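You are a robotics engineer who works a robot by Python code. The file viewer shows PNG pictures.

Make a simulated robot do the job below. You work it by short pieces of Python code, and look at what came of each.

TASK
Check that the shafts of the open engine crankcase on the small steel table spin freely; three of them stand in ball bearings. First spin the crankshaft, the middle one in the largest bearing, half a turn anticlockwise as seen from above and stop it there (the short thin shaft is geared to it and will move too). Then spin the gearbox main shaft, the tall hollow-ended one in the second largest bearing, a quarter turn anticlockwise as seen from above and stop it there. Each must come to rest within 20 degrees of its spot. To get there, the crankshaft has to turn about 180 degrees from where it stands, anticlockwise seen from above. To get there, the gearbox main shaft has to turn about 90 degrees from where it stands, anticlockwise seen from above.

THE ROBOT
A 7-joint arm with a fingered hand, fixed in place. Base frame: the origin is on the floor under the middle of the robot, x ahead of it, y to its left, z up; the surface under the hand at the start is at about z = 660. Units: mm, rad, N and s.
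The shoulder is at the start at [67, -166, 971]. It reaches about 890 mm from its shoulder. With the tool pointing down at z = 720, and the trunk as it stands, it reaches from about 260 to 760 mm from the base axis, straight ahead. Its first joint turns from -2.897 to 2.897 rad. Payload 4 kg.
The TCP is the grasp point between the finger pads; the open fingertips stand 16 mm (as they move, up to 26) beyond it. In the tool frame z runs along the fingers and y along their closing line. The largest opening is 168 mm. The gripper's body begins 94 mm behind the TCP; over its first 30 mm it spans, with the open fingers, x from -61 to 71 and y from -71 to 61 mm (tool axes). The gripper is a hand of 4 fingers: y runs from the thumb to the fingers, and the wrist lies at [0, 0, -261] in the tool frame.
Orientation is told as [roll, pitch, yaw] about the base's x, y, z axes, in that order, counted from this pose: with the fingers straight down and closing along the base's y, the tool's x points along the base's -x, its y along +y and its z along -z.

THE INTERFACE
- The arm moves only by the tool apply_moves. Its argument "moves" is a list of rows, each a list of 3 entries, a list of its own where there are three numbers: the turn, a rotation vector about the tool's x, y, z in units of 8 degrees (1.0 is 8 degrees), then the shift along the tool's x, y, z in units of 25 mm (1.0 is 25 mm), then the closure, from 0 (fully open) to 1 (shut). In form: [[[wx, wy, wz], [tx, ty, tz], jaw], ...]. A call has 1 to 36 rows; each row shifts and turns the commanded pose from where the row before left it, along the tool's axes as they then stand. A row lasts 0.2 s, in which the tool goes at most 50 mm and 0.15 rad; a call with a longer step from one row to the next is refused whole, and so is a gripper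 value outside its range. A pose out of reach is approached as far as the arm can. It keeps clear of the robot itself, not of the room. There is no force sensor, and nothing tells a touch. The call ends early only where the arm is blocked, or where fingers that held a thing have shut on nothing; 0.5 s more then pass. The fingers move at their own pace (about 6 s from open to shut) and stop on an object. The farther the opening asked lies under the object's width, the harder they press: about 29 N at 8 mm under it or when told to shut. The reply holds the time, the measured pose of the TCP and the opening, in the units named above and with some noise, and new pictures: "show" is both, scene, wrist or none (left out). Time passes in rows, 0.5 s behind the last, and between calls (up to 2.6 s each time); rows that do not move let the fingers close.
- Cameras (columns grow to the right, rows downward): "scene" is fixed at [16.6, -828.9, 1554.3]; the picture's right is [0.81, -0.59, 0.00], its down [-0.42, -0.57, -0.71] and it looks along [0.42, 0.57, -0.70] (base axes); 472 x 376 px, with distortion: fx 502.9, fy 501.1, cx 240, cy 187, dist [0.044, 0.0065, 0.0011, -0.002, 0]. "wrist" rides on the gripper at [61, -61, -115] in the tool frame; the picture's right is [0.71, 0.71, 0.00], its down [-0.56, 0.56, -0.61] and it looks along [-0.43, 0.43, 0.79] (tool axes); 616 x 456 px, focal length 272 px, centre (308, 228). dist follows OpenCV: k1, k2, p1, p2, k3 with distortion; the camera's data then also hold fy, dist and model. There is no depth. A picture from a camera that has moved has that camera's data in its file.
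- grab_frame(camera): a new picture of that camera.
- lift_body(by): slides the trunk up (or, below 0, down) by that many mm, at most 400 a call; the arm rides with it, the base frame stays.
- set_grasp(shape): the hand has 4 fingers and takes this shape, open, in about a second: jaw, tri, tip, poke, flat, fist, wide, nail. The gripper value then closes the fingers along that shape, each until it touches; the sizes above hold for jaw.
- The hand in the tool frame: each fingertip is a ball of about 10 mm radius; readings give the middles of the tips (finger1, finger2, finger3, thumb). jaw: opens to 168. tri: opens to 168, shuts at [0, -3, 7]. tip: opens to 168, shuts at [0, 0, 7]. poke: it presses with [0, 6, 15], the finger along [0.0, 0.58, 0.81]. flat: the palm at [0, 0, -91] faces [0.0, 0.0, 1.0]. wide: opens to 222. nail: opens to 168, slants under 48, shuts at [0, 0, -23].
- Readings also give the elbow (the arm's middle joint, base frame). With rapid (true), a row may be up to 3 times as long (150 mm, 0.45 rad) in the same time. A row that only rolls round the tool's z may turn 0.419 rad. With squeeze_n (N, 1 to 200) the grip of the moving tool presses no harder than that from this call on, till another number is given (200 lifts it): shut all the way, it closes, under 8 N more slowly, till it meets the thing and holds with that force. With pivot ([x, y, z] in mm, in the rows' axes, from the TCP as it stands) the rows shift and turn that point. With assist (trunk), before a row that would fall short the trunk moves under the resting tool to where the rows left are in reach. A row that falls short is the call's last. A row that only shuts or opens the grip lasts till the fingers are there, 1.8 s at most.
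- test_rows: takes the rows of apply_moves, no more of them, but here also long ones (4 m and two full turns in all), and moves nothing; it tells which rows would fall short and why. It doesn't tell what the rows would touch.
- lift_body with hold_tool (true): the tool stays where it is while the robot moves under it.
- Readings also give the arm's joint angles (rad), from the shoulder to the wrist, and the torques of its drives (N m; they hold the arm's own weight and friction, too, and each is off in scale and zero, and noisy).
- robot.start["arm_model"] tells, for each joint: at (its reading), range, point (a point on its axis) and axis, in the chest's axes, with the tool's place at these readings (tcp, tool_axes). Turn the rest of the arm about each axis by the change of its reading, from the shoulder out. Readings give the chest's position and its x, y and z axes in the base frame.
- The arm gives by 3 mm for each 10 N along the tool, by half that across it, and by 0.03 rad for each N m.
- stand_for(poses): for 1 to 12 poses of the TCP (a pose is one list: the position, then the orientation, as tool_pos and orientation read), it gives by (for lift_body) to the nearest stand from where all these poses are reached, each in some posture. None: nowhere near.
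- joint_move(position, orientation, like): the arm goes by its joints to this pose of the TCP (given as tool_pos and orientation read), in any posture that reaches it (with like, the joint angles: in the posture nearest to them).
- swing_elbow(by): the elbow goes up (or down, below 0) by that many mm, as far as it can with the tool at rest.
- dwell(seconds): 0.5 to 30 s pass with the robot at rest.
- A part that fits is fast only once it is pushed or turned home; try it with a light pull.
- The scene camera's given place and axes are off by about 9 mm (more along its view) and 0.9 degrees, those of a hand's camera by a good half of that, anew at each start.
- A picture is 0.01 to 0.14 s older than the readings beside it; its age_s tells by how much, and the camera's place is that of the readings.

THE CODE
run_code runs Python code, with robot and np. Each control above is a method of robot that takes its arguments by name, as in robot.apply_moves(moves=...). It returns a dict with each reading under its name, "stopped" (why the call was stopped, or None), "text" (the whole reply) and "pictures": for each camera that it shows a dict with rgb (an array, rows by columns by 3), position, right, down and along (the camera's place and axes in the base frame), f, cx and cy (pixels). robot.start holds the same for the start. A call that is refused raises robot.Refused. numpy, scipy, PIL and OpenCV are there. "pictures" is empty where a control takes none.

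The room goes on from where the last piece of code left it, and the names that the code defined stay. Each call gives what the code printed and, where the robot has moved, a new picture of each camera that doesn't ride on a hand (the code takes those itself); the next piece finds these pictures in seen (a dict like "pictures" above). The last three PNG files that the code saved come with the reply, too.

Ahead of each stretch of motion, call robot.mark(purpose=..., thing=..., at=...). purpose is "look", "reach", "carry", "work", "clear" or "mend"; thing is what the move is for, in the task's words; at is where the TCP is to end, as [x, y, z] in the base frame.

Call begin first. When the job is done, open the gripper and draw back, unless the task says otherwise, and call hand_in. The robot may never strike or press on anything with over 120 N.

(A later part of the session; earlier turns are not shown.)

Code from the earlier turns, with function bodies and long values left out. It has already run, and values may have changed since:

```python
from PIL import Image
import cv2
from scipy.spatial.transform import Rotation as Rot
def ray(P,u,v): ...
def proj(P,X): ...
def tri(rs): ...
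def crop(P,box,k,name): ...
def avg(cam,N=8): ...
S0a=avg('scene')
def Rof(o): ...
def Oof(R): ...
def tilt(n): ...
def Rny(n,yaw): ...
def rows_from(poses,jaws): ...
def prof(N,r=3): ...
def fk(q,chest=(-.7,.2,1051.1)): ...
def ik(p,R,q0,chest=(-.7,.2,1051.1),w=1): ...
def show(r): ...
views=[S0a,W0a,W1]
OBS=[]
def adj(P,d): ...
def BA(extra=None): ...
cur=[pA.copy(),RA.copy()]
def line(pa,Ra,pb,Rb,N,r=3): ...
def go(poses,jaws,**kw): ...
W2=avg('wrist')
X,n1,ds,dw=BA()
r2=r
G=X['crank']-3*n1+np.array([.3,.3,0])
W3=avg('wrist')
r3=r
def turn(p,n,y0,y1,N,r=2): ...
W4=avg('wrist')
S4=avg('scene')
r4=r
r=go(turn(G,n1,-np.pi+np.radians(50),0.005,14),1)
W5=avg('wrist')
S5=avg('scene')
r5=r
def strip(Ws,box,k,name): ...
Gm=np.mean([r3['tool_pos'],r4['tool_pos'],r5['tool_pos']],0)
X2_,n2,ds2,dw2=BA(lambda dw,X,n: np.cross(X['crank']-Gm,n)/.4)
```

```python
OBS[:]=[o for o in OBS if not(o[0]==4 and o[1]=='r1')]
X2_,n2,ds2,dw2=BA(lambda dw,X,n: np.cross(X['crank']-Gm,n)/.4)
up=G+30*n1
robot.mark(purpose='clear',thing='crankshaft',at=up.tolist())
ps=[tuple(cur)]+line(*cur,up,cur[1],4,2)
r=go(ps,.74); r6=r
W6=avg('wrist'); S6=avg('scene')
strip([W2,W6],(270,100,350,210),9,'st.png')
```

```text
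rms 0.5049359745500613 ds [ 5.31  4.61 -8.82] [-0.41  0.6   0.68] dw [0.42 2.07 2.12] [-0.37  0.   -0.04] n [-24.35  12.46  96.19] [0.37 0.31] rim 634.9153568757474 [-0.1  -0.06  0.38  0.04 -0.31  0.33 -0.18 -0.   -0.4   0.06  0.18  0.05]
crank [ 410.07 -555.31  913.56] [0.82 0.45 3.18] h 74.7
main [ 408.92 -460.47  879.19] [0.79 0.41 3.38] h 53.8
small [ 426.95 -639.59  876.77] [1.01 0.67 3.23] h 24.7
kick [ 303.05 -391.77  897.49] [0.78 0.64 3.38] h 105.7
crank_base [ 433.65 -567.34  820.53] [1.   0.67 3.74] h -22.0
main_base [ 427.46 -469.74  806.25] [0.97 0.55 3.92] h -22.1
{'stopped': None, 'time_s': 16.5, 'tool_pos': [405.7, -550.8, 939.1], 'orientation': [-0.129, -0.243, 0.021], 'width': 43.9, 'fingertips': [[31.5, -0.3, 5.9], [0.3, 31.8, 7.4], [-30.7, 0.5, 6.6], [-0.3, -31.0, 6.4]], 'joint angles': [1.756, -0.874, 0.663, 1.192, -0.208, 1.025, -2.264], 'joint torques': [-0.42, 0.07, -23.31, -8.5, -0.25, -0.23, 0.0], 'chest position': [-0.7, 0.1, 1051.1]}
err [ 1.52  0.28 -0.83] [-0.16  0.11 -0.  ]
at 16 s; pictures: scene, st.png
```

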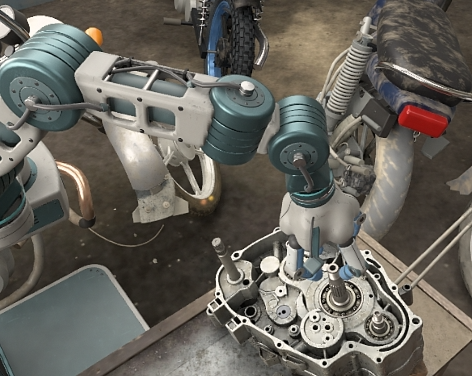

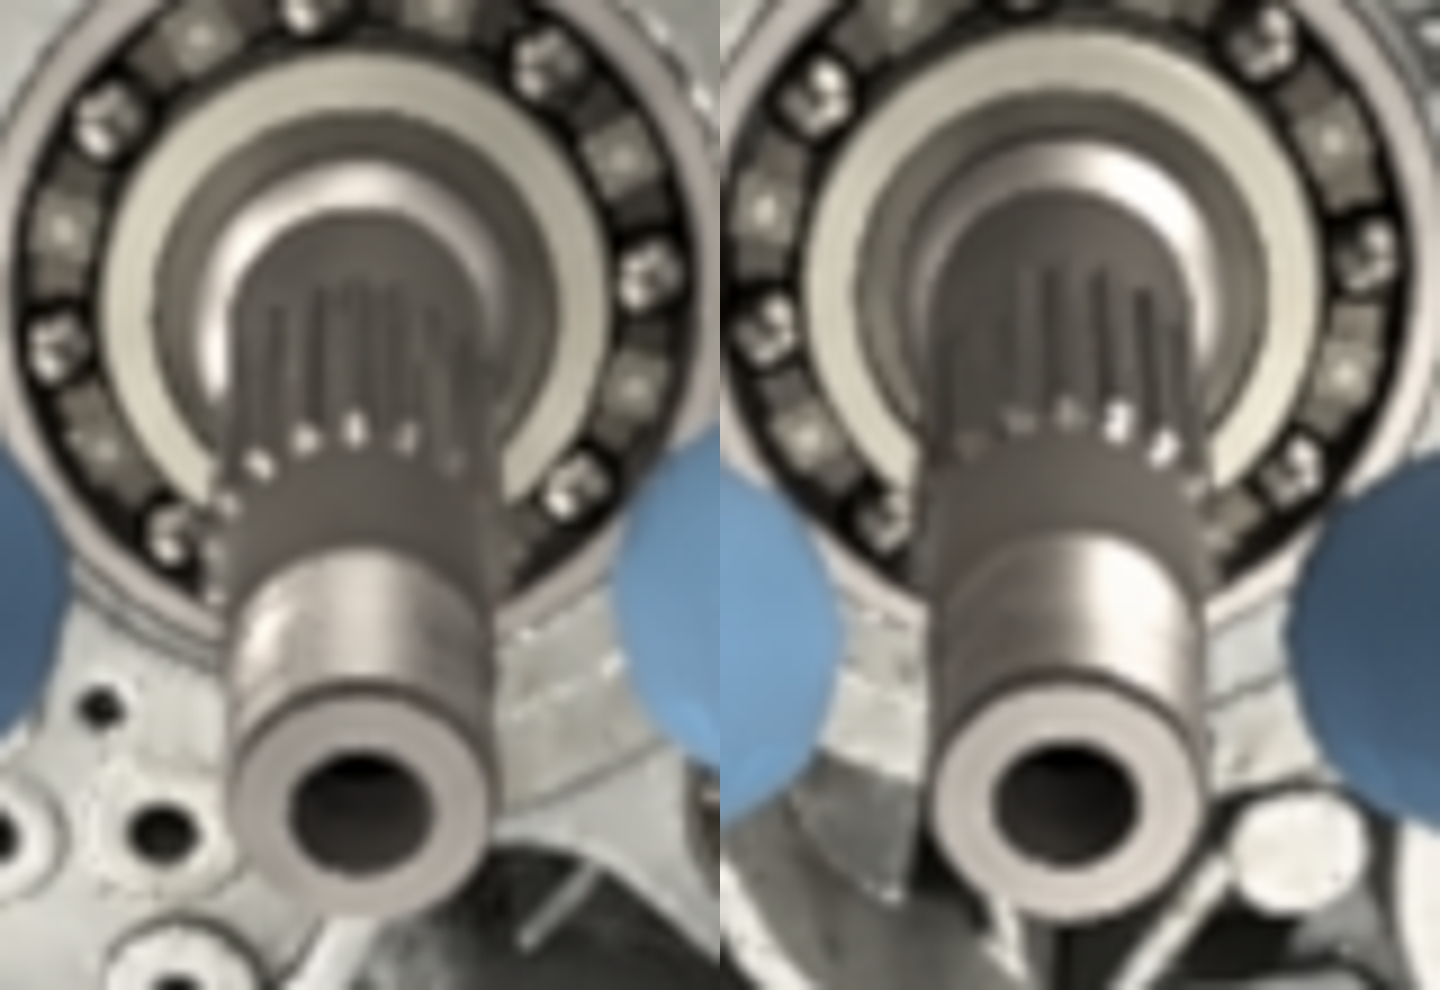

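```python
M=X2_['main']; GM=M-5*n2
robot.mark(purpose='reach',thing='gearbox main shaft',at=GM.tolist())
pa=cur[0].copy(); pb=M+26*n2
ps=[(pa+(pb-pa)*s+n2*(8*np.sin(np.pi*s)+((pb-pa)@n2)*(s**4-s)),Rny(n1+(n2-n1)*s,.005+(-np.pi/2-.005)*s)) for s in prof(14,3)]
t=robot.test_rows(moves=rows_from(ps,[.76]*14)+[[[0,0,0],[0,0,1.25],.76]]+[[[0,0,-50/8],[0,0,0],.76]]*2)['text']; print(t)
assert t.startswith('every')
r=go(ps,.76); r7=r
W7=avg('wrist'); S7=avg('scene')
crop(W7,(0,0,616,456),2,'w7.png'); crop(W7,(228,80,388,260),7,'w7c.png')
print((proj(adj(W7,dw2),[M,X2_['main_base']])+.5-[228,80])*7)
```

```text
every row is in reach
fingertips at the last pose, as now bent (base frame): [[382.0, -468.0, 861.0], [407.0, -432.0, 862.0], [442.0, -456.0, 874.0], [417.0, -492.0, 873.0]]
{'stopped': None, 'time_s': 19.8, 'tool_pos': [402.7, -458.1, 904.2], 'orientation': [0.25, -0.127, -1.589], 'width': 40.6, 'fingertips': [[28.9, -0.6, 7.1], [0.0, 29.1, 6.7], [-29.9, -0.3, 5.8], [0.2, -30.1, 7.0]], 'joint angles': [1.784, -1.073, 0.449, 1.669, -0.086, 0.75, -0.642], 'joint torques': [-0.48, 0.15, -19.63, -7.77, -0.24, -0.22, 0.06], 'chest position': [0.7, 0.2, 1051.7]}
err [ 0.11 -0.87 -0.  ] [-0.1  -0.15  0.11]
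[[558.81 768.25]
 [562.59 432.71]]
at 20 s; pictures: scene, w7.png, w7c.png
```

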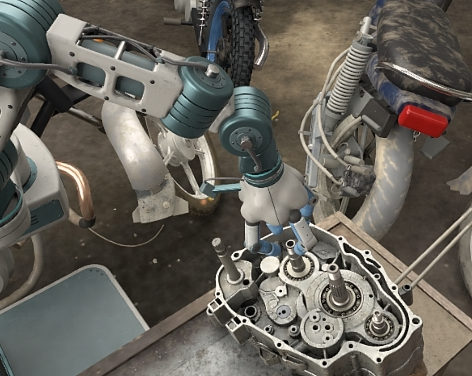

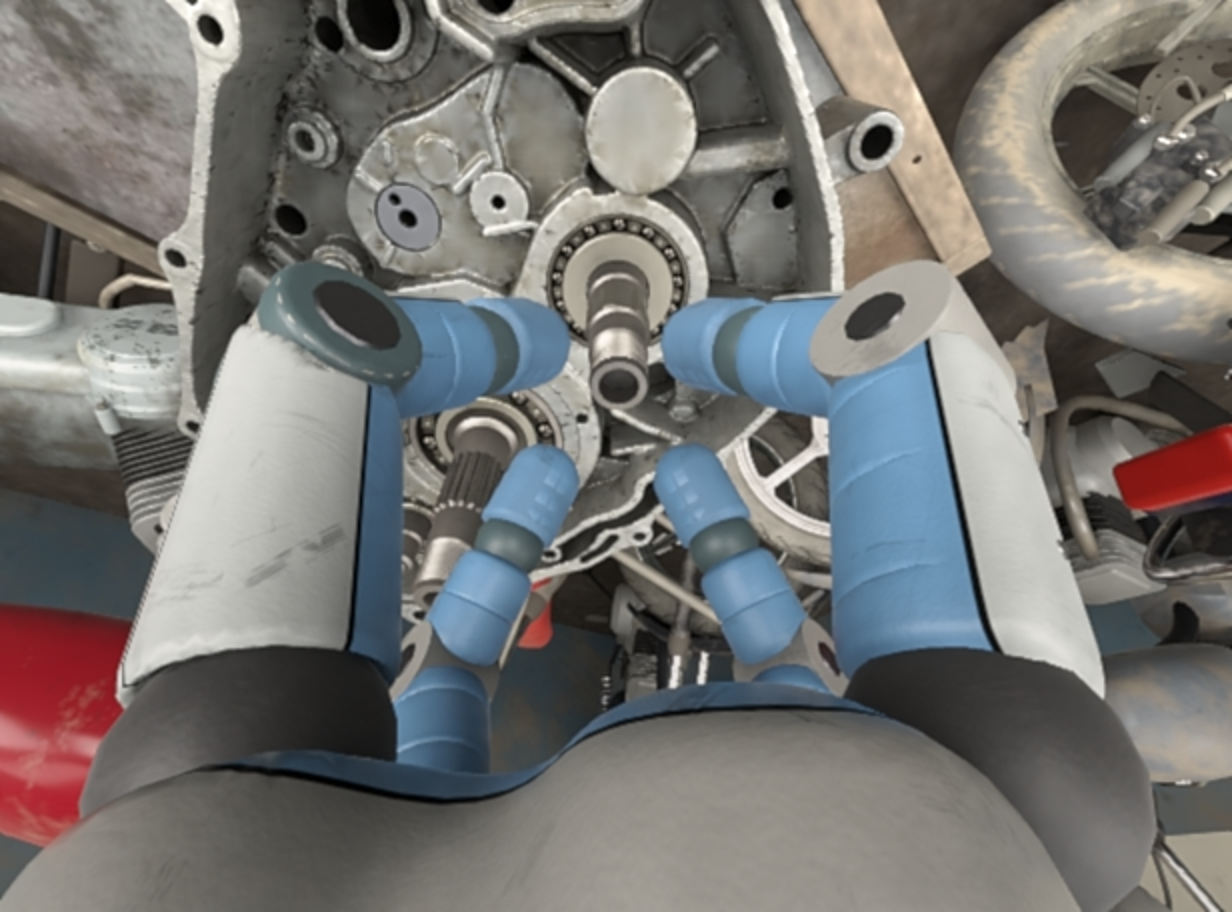

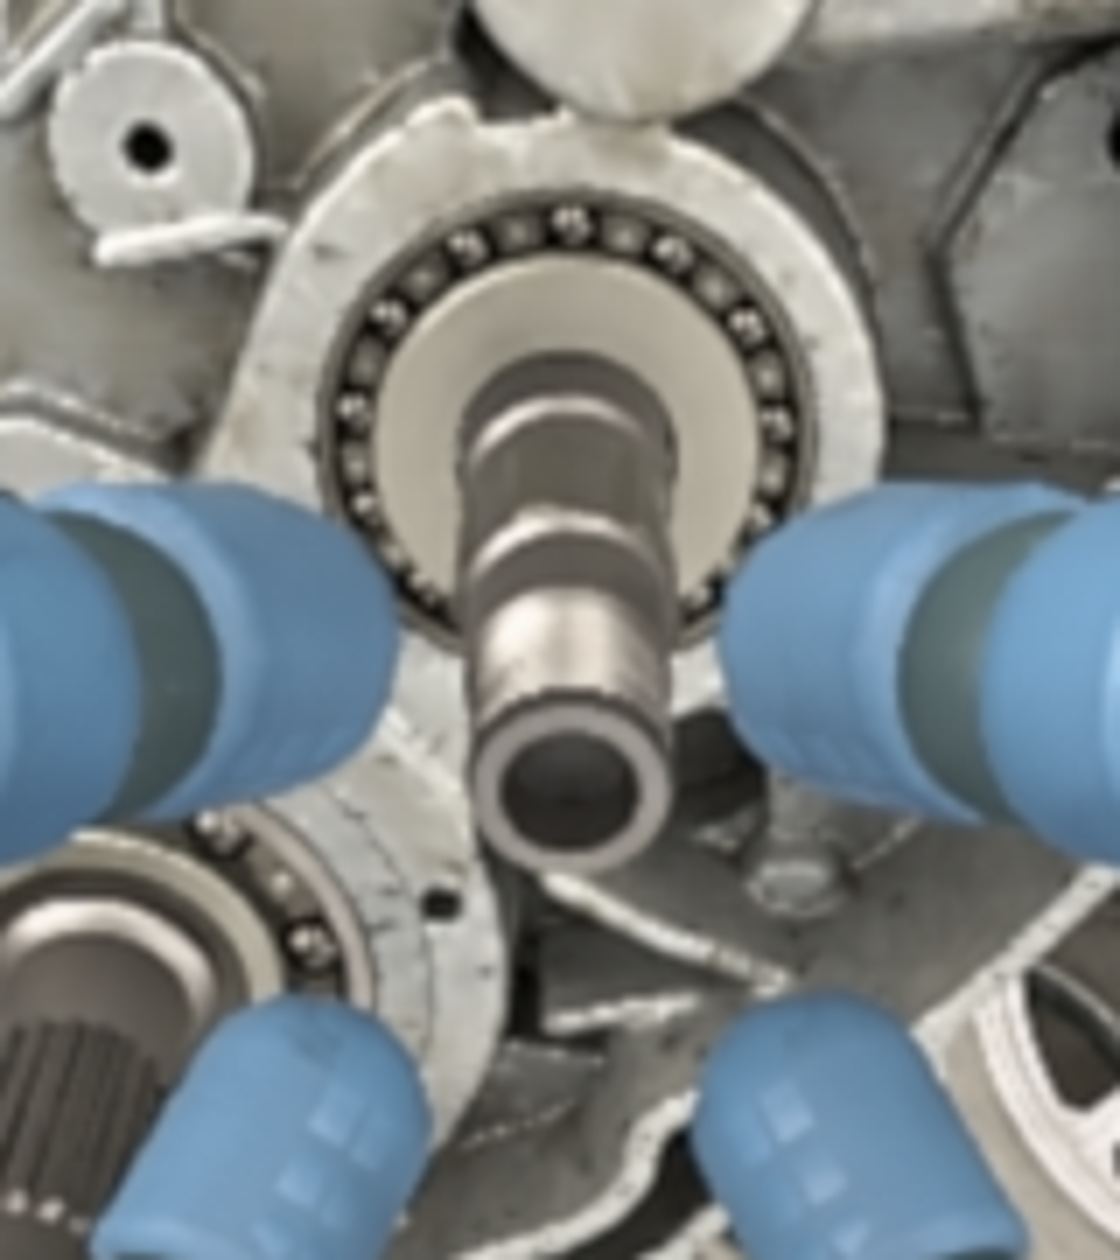

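```python
views.append(W7)
for k,a in {'main':(570,790),'main_base':(568,443),'hex':(148,147)}.items(): OBS.append((5,k,a[0]/7+228-.5,a[1]/7+80-.5))
for k,a in {'blue':(407,217),'blue2':(394,198),'disc':(641,129),'b2':(304,140),'r4':(210,30),'r7':(175,258)}.items(): OBS.append((5,k,a[0]/2-.5,a[1]/2-.5))
X3,n3,ds3,dw3=BA(lambda dw,X,n: np.cross(X['crank']-Gm,n)/.4)
Rm=Rof(r7['orientation']); print('in tool',Rm.T@(X3['main']-r7['tool_pos']),Rm.T@n3*100)
print((proj(adj(W7,dw3),[X3['main'],X3['main_base']])+.5-[228,80])*7)
for P,rr,uv,zz in((W7,r7,(570/7+227.5,790/7+79.5),25.5),(W3,r3,(606/6+207.5,851/6+79.5),-2),(W5,r5,(308.5,221),-2),(W2,r2,(309.5,189.3),28)):
    o,d=ray(adj(P,dw3),*uv); Rm=Rof(rr['orientation']); o=Rm.T@(o-rr['tool_pos']); d=Rm.T@d; print(o,o+d*(zz-o[2])/d[2])
```

```text
rms 0.5446620515268554 ds [ 4.9   3.13 -9.04] [-0.41  0.65  0.84] dw [0.39 2.92 0.59] [-0.42 -0.06  0.09] n [-24.17  12.47  96.23] [0.34 0.3 ] rim 638.0913274676625 [-0.1  -0.04  0.34  0.02 -0.31  0.18 -0.05  0.03 -0.4   0.09  0.15  0.06]
crank [ 409.68 -555.17  915.43] [0.77 0.46 2.93] h 74.5
main [ 408.85 -460.33  882.12] [0.74 0.4  3.  ] h 54.5
small [ 426.34 -639.38  878.69] [0.97 0.67 2.97] h 24.7
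kick [ 303.27 -391.55  899.74] [0.75 0.63 3.12] h 105.6
crank_base [ 433.12 -567.21  822.42] [0.94 0.67 3.51] h -22.1
main_base [ 427.39 -469.67  808.43] [0.88 0.55 3.33] h -22.0
in tool [ 0.7   0.51 23.02] [  -0.25    0.36 -100.  ]
[[564.04 782.57]
 [564.99 438.52]]
[  59.3   -57.81 -116.23] [-0.51  2.44 25.5 ]
[  60.32  -58.64 -115.6 ] [ 0.04  1.57 -2.  ]
[  58.88  -60.26 -115.  ] [-0.71  0.22 -2.  ]
[  59.28  -59.92 -117.03] [ 0.19  0.44 28.  ]
at 20 s; pictures: none, as the robot has not moved
```

```python
GM=X3['main']-6*n3
robot.mark(purpose='reach',thing='gearbox main shaft',at=GM.tolist())
ps=line(*cur,GM,Rny(n3,-np.pi/2),5,2); ps+=[ps[-1]]*2
r=go(ps,[.77,.79,.81,.83,.85,1,1]); r8=r
W8=avg('wrist',16); S8=avg('scene')
crop(W8,(228,80,388,260),7,'w8c.png'); crop(S8,(200,170,380,320),7,'s8c.png')
```

```text
{'stopped': None, 'time_s': 21.6, 'tool_pos': [411.1, -461.3, 877.2], 'orientation': [0.252, -0.129, -1.587], 'width': 29.3, 'fingertips': [[15.6, -0.2, 2.3], [-0.1, 15.2, 2.8], [-14.9, 0.0, 3.0], [-0.2, -17.0, 3.1]], 'joint angles': [1.766, -1.058, 0.513, 1.67, -0.08, 0.682, -0.649], 'joint torques': [-0.03, 0.08, -18.72, -6.59, -0.18, -0.21, 0.05], 'chest position': [0.7, 0.4, 1051.7]}
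err [ 0.8  -0.22  0.86] [-0.33 -0.23 -0.02]
at 22 s; pictures: scene, w8c.png, s8c.png
```

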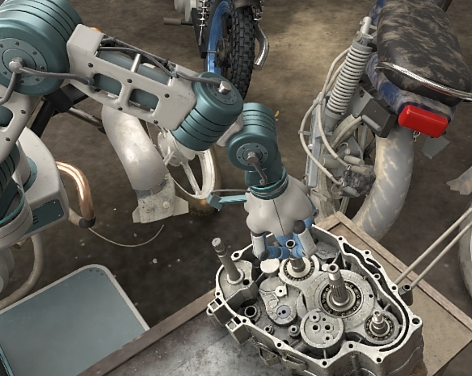

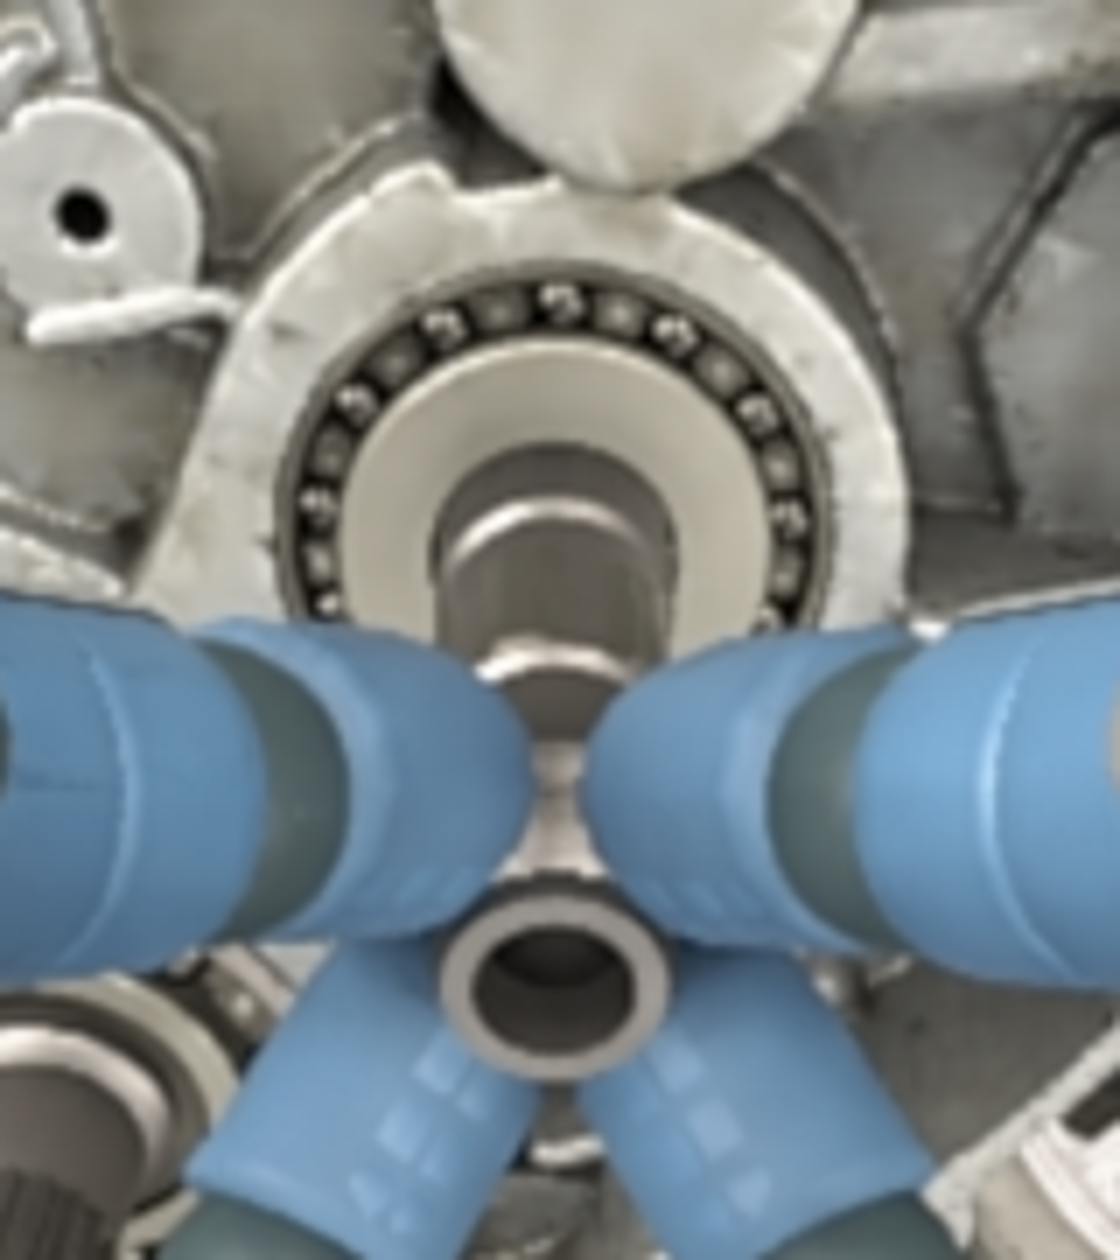

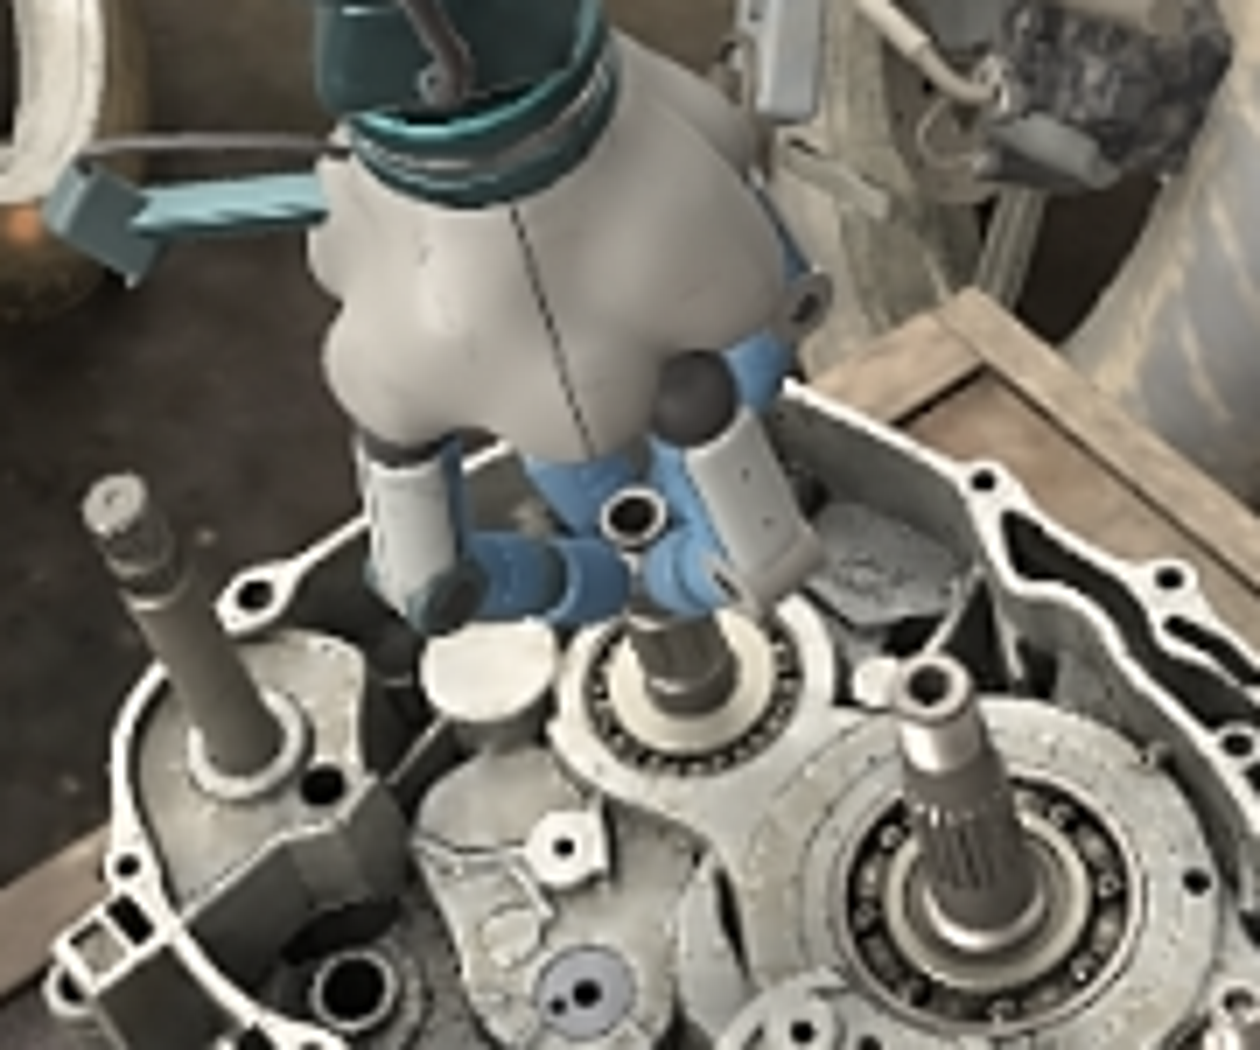

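```python
robot.mark(purpose='work',thing='gearbox main shaft',at=GM.tolist())
r=go(turn(GM,n3,-np.pi/2,0.005,11),1); r9=r
W9=avg('wrist',16); S9=avg('scene')
strip([W8,W9],(277,130,337,240),10,'st.png')
def enh(P):
    Q=dict(P); g=P['rgb'].astype(float); m=np.median(g[156:172,295:320]); Q['rgb']=np.clip((g-m)*5+128,0,255).astype(np.uint8); return Q
strip([enh(W8),enh(W9)],(282,138,332,190),14,'st2.png')
```

```text
{'stopped': None, 'time_s': 24.1, 'tool_pos': [410.4, -461.8, 876.9], 'orientation': [-0.131, -0.241, 0.023], 'width': 29.0, 'fingertips': [[15.6, -0.2, 2.3], [-0.1, 15.2, 2.8], [-14.9, 0.0, 3.0], [-0.2, -17.0, 3.1]], 'joint angles': [1.817, -1.121, 0.539, 1.623, -0.075, 0.71, -2.217], 'joint torques': [0.24, 0.0, -21.49, -8.11, 0.05, -0.78, -0.09], 'chest position': [-0.0, -0.0, 1050.2]}
err [ 0.1  -0.72  0.56] [ 0.02  0.13 -0.13]
at 24 s; pictures: scene, st.png, st2.png
```

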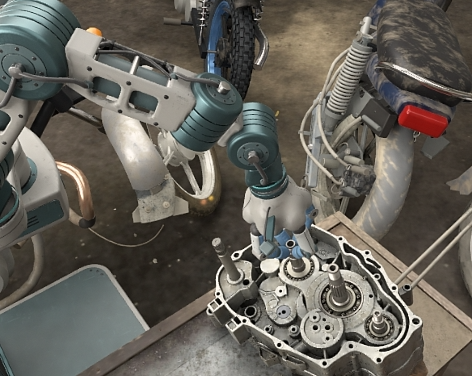

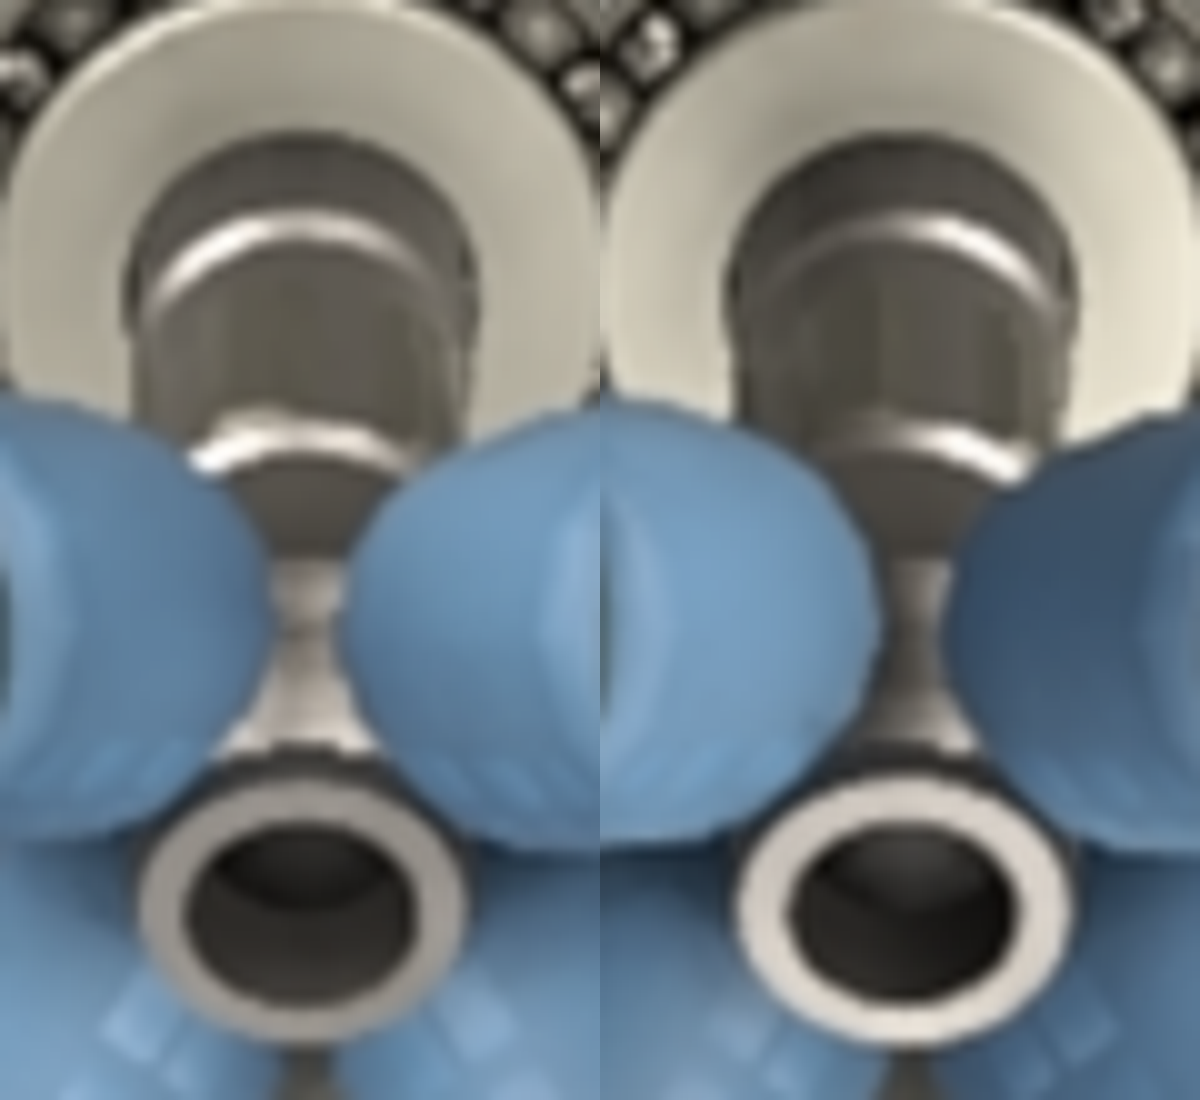

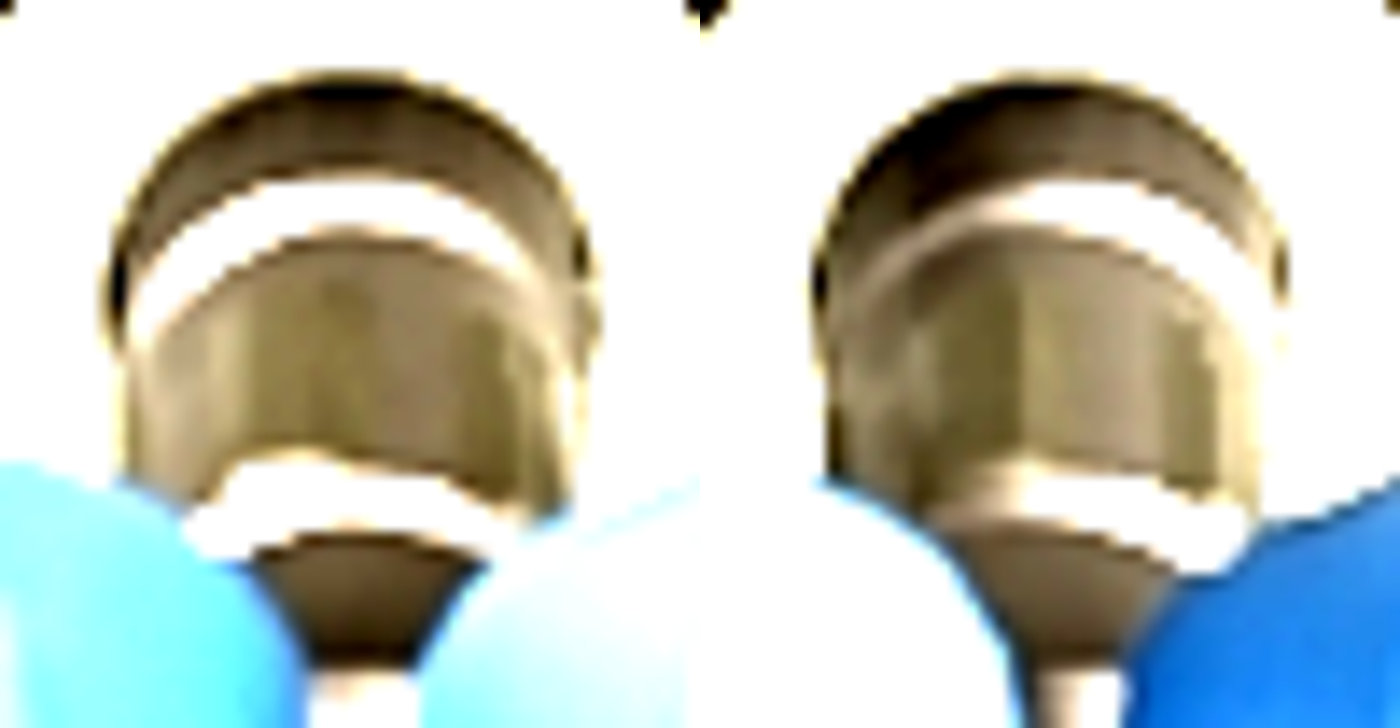

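```python
up=GM+150*n3
ps=[tuple(cur)]+line(*cur,up,cur[1],12,4); jw=[.74]*5+[0]*8
t=robot.test_rows(moves=rows_from(ps,jw))['text']; print(t); assert t.startswith('every')
robot.mark(purpose='clear',thing='gearbox main shaft',at=up.tolist())
r=go(ps,jw); r10=r
W10=avg('wrist',16); S10=avg('scene',16)
crop(W10,(0,0,616,456),2,'w10.png')
strip([S0a,S10],(270,230,395,345),6,'st.png')
# unwrap the splined parts about each shaft's axis, in the case's own angles
def unwrap(P,d,top,rad,h0,h1):
    B=tilt(n3); a=np.radians(np.arange(0,360,.25)); h=np.linspace(h0,h1,110); Q=adj(P,d)
    nr=np.outer(np.cos(a),B[:,0])+np.outer(np.sin(a),B[:,1])
    pts=top-h[:,None,None]*n3+rad*nr[None]
    uv=proj(Q,pts.reshape(-1,3)).reshape(len(h),len(a),2).astype(np.float32)
    im=cv2.remap(P['rgb'],uv[...,0],uv[...,1],cv2.INTER_CUBIC).astype(float)
    v=Q['position']-top; v-=(v@n3)*n3; v/=np.linalg.norm(v); im=np.clip((im-85)*3+128,0,255); im[:,nr@v<.3]=0
    return im.astype(np.uint8)
Image.fromarray(np.vstack([unwrap(P,dw3,X3['main'],11,30,65) for P in(W7,W8,W9,W10)]+[unwrap(P,dw3,X3['crank'],12.3,36,70) for P in(W3,W4,W5,W6,W7,W10)])).save('un.png')
```

```text
every row is in reach
fingertips at the last pose, as now bent (base frame): [[359.0, -443.0, 1015.0], [375.0, -428.0, 1017.0], [389.0, -442.0, 1021.0], [375.0, -460.0, 1020.0]]
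{'stopped': None, 'time_s': 27.9, 'tool_pos': [373.1, -443.3, 1019.4], 'orientation': [-0.134, -0.242, 0.019], 'width': 167.2, 'fingertips': [[94.1, -0.2, 7.7], [0.7, 93.7, 6.8], [-94.9, -0.8, 7.1], [-0.3, -93.8, 6.2]], 'joint angles': [1.852, -1.126, 0.255, 1.529, -0.14, 1.084, -2.168], 'joint torques': [0.26, -0.08, -17.35, -8.1, -0.21, -0.35, 0.0], 'chest position': [0.5, -0.9, 1051.6]}
err [-0.94 -0.93 -1.29] [0.25 0.1  0.1 ]
at 28 s; pictures: scene, w10.png, st.png, un.png
```

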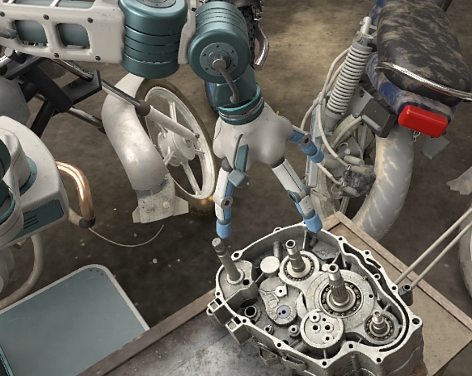

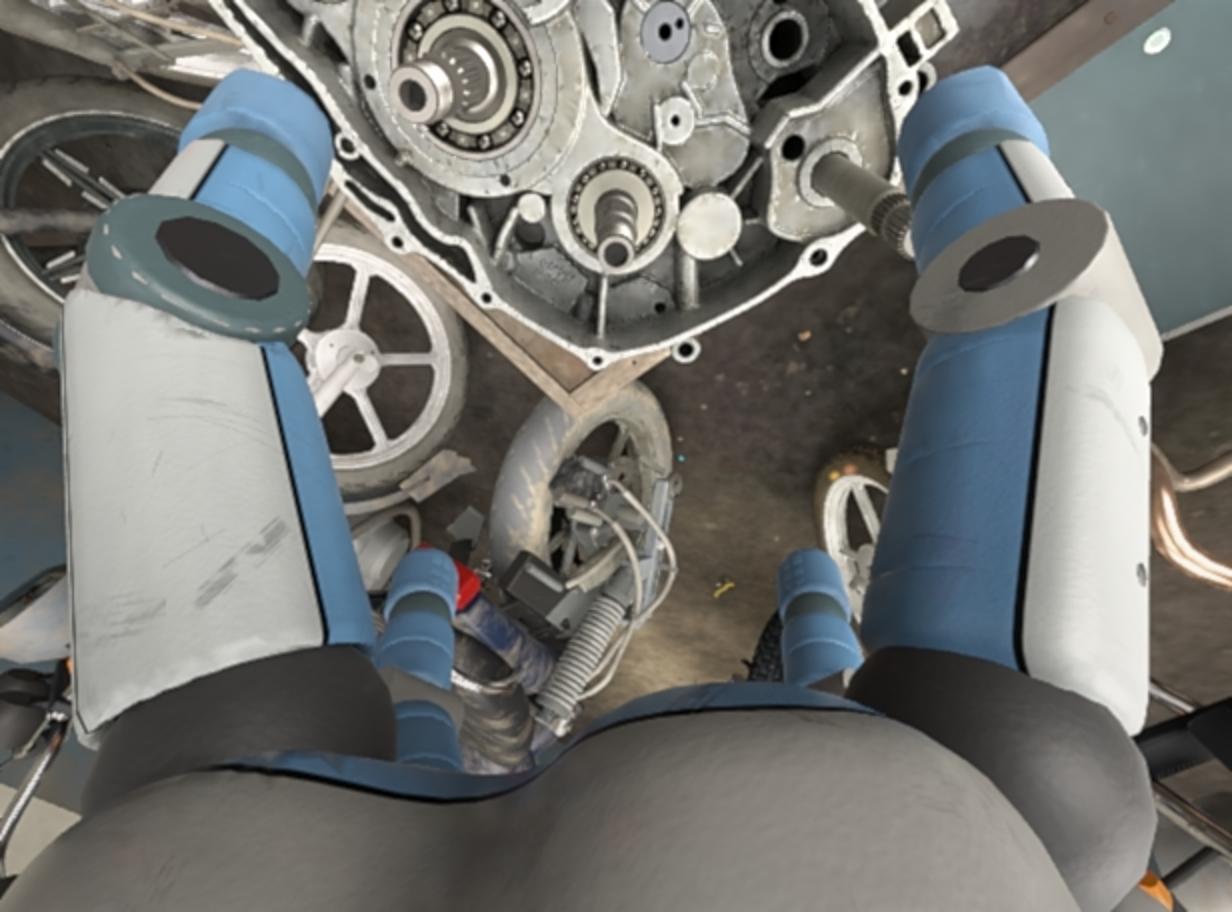

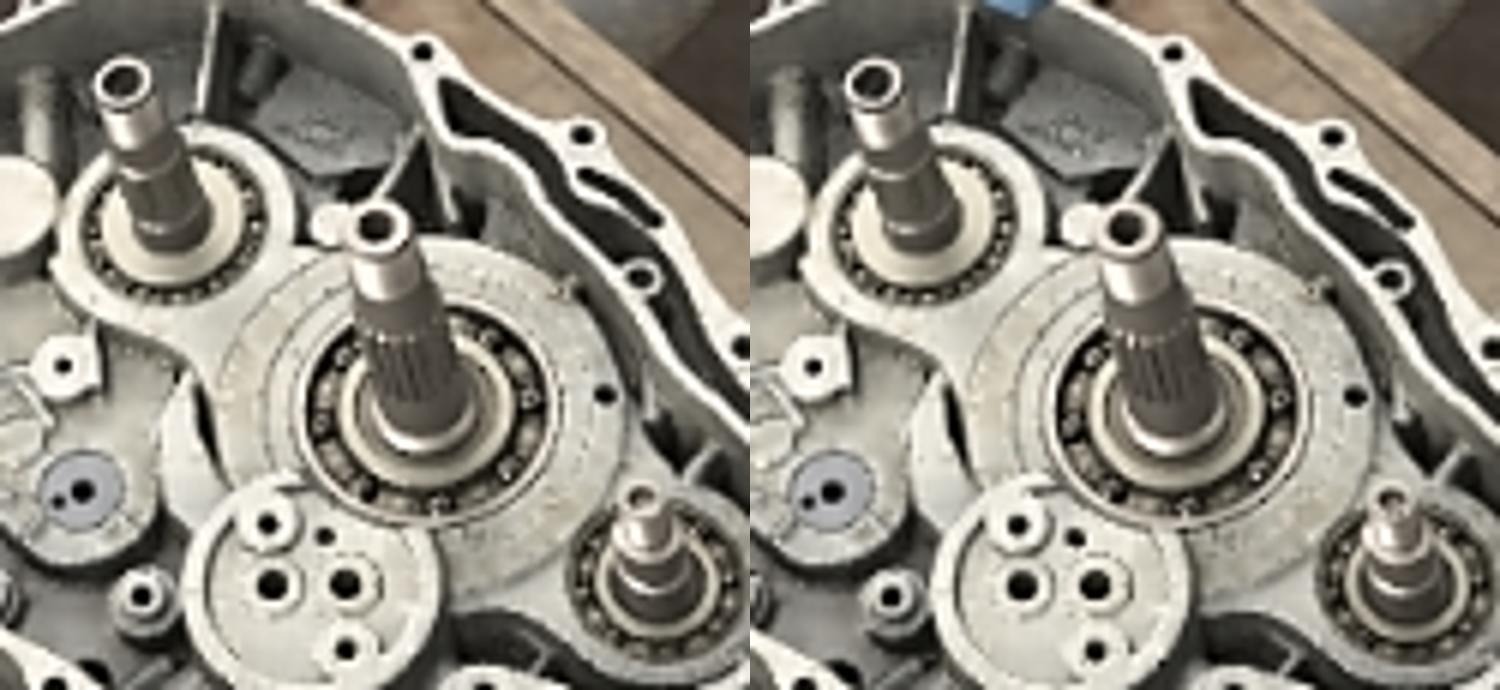

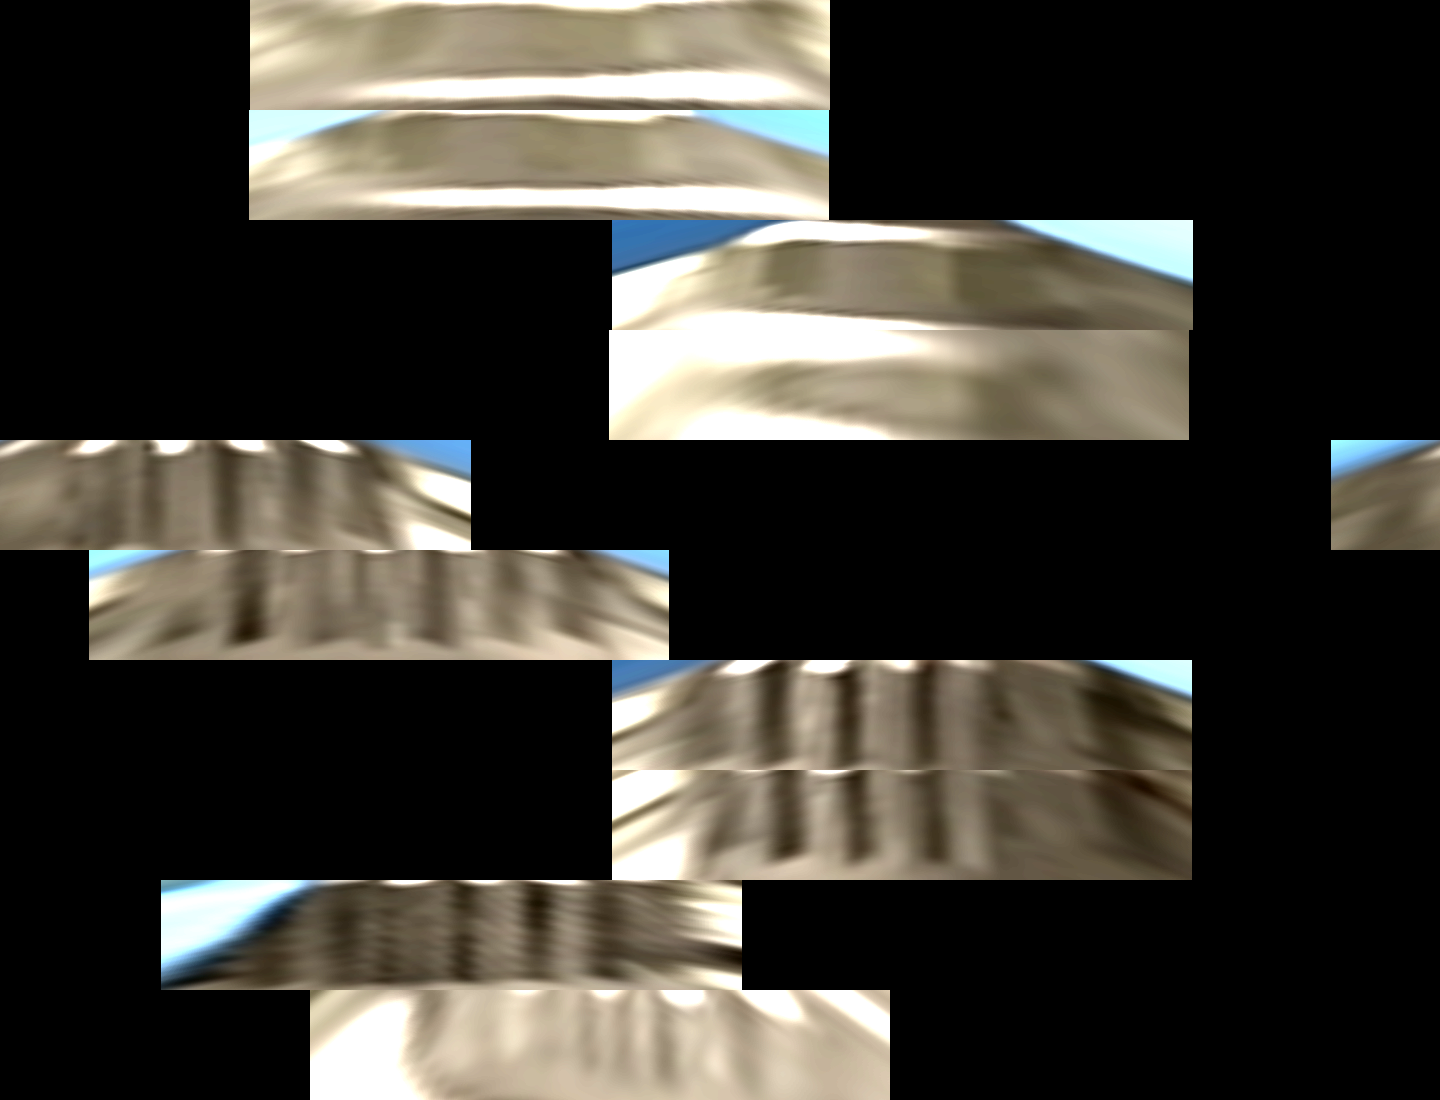

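```python
S11=avg('scene',16)
def tile(P,box,k):
    g=P['rgb'][box[1]:box[3],box[0]:box[2]].astype(float); g=np.clip((g-80)*2.5+110,0,255).astype(np.uint8)
    return cv2.resize(g,None,fx=k,fy=k,interpolation=cv2.INTER_CUBIC)
L=[S0a,S5,S6,S8,S9,S11]
Image.fromarray(np.vstack([np.hstack([tile(P,(328,280,350,302),11) for P in L]),np.hstack([tile(P,(285,252,307,274),11) for P in L])])).save('st.png')
for a,b in((r3,r5),(r8,r9)):
    v=Rot.from_matrix(Rof(b['orientation'])@Rof(a['orientation']).T).as_rotvec(); print(np.degrees(v@n3)%360)
f=lambda P:cv2.cvtColor(P['rgb'][300:370,230:420],cv2.COLOR_RGB2GRAY).astype(np.float32)
print('case shift px',cv2.phaseCorrelate(f(S0a),f(S11)))
```

```text
180.04721973802222
90.4019824829547
case shift px ((-0.0012754049884620144, 0.19912119843828435), 0.981897773290122)
at 28 s; pictures: st.png
```

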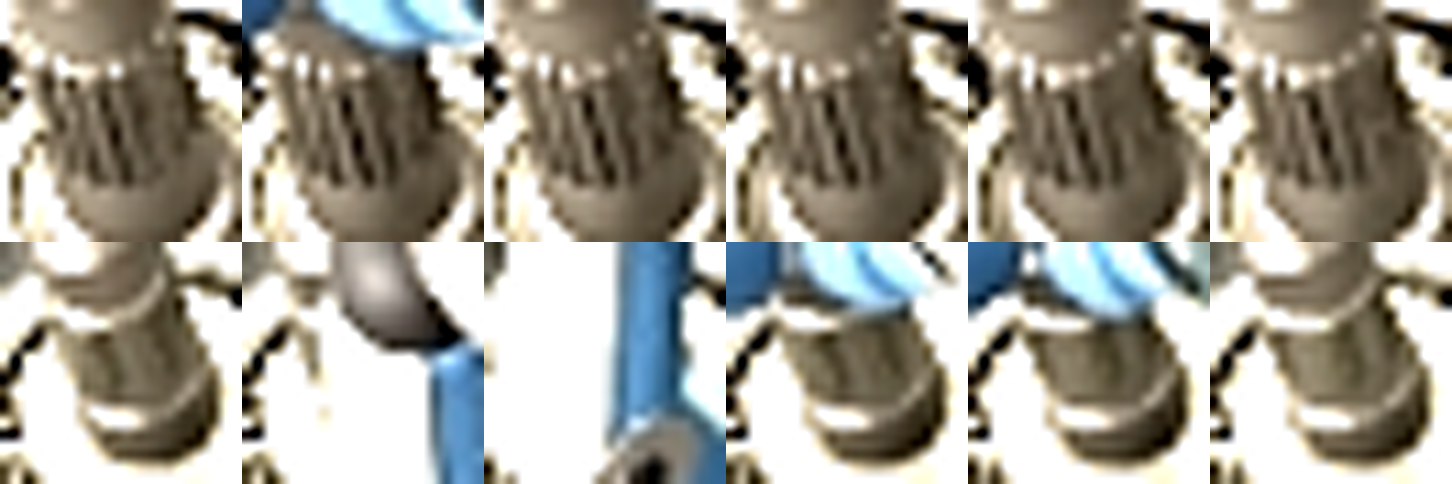

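Request:
hand_in()

```text
Handed in.
```

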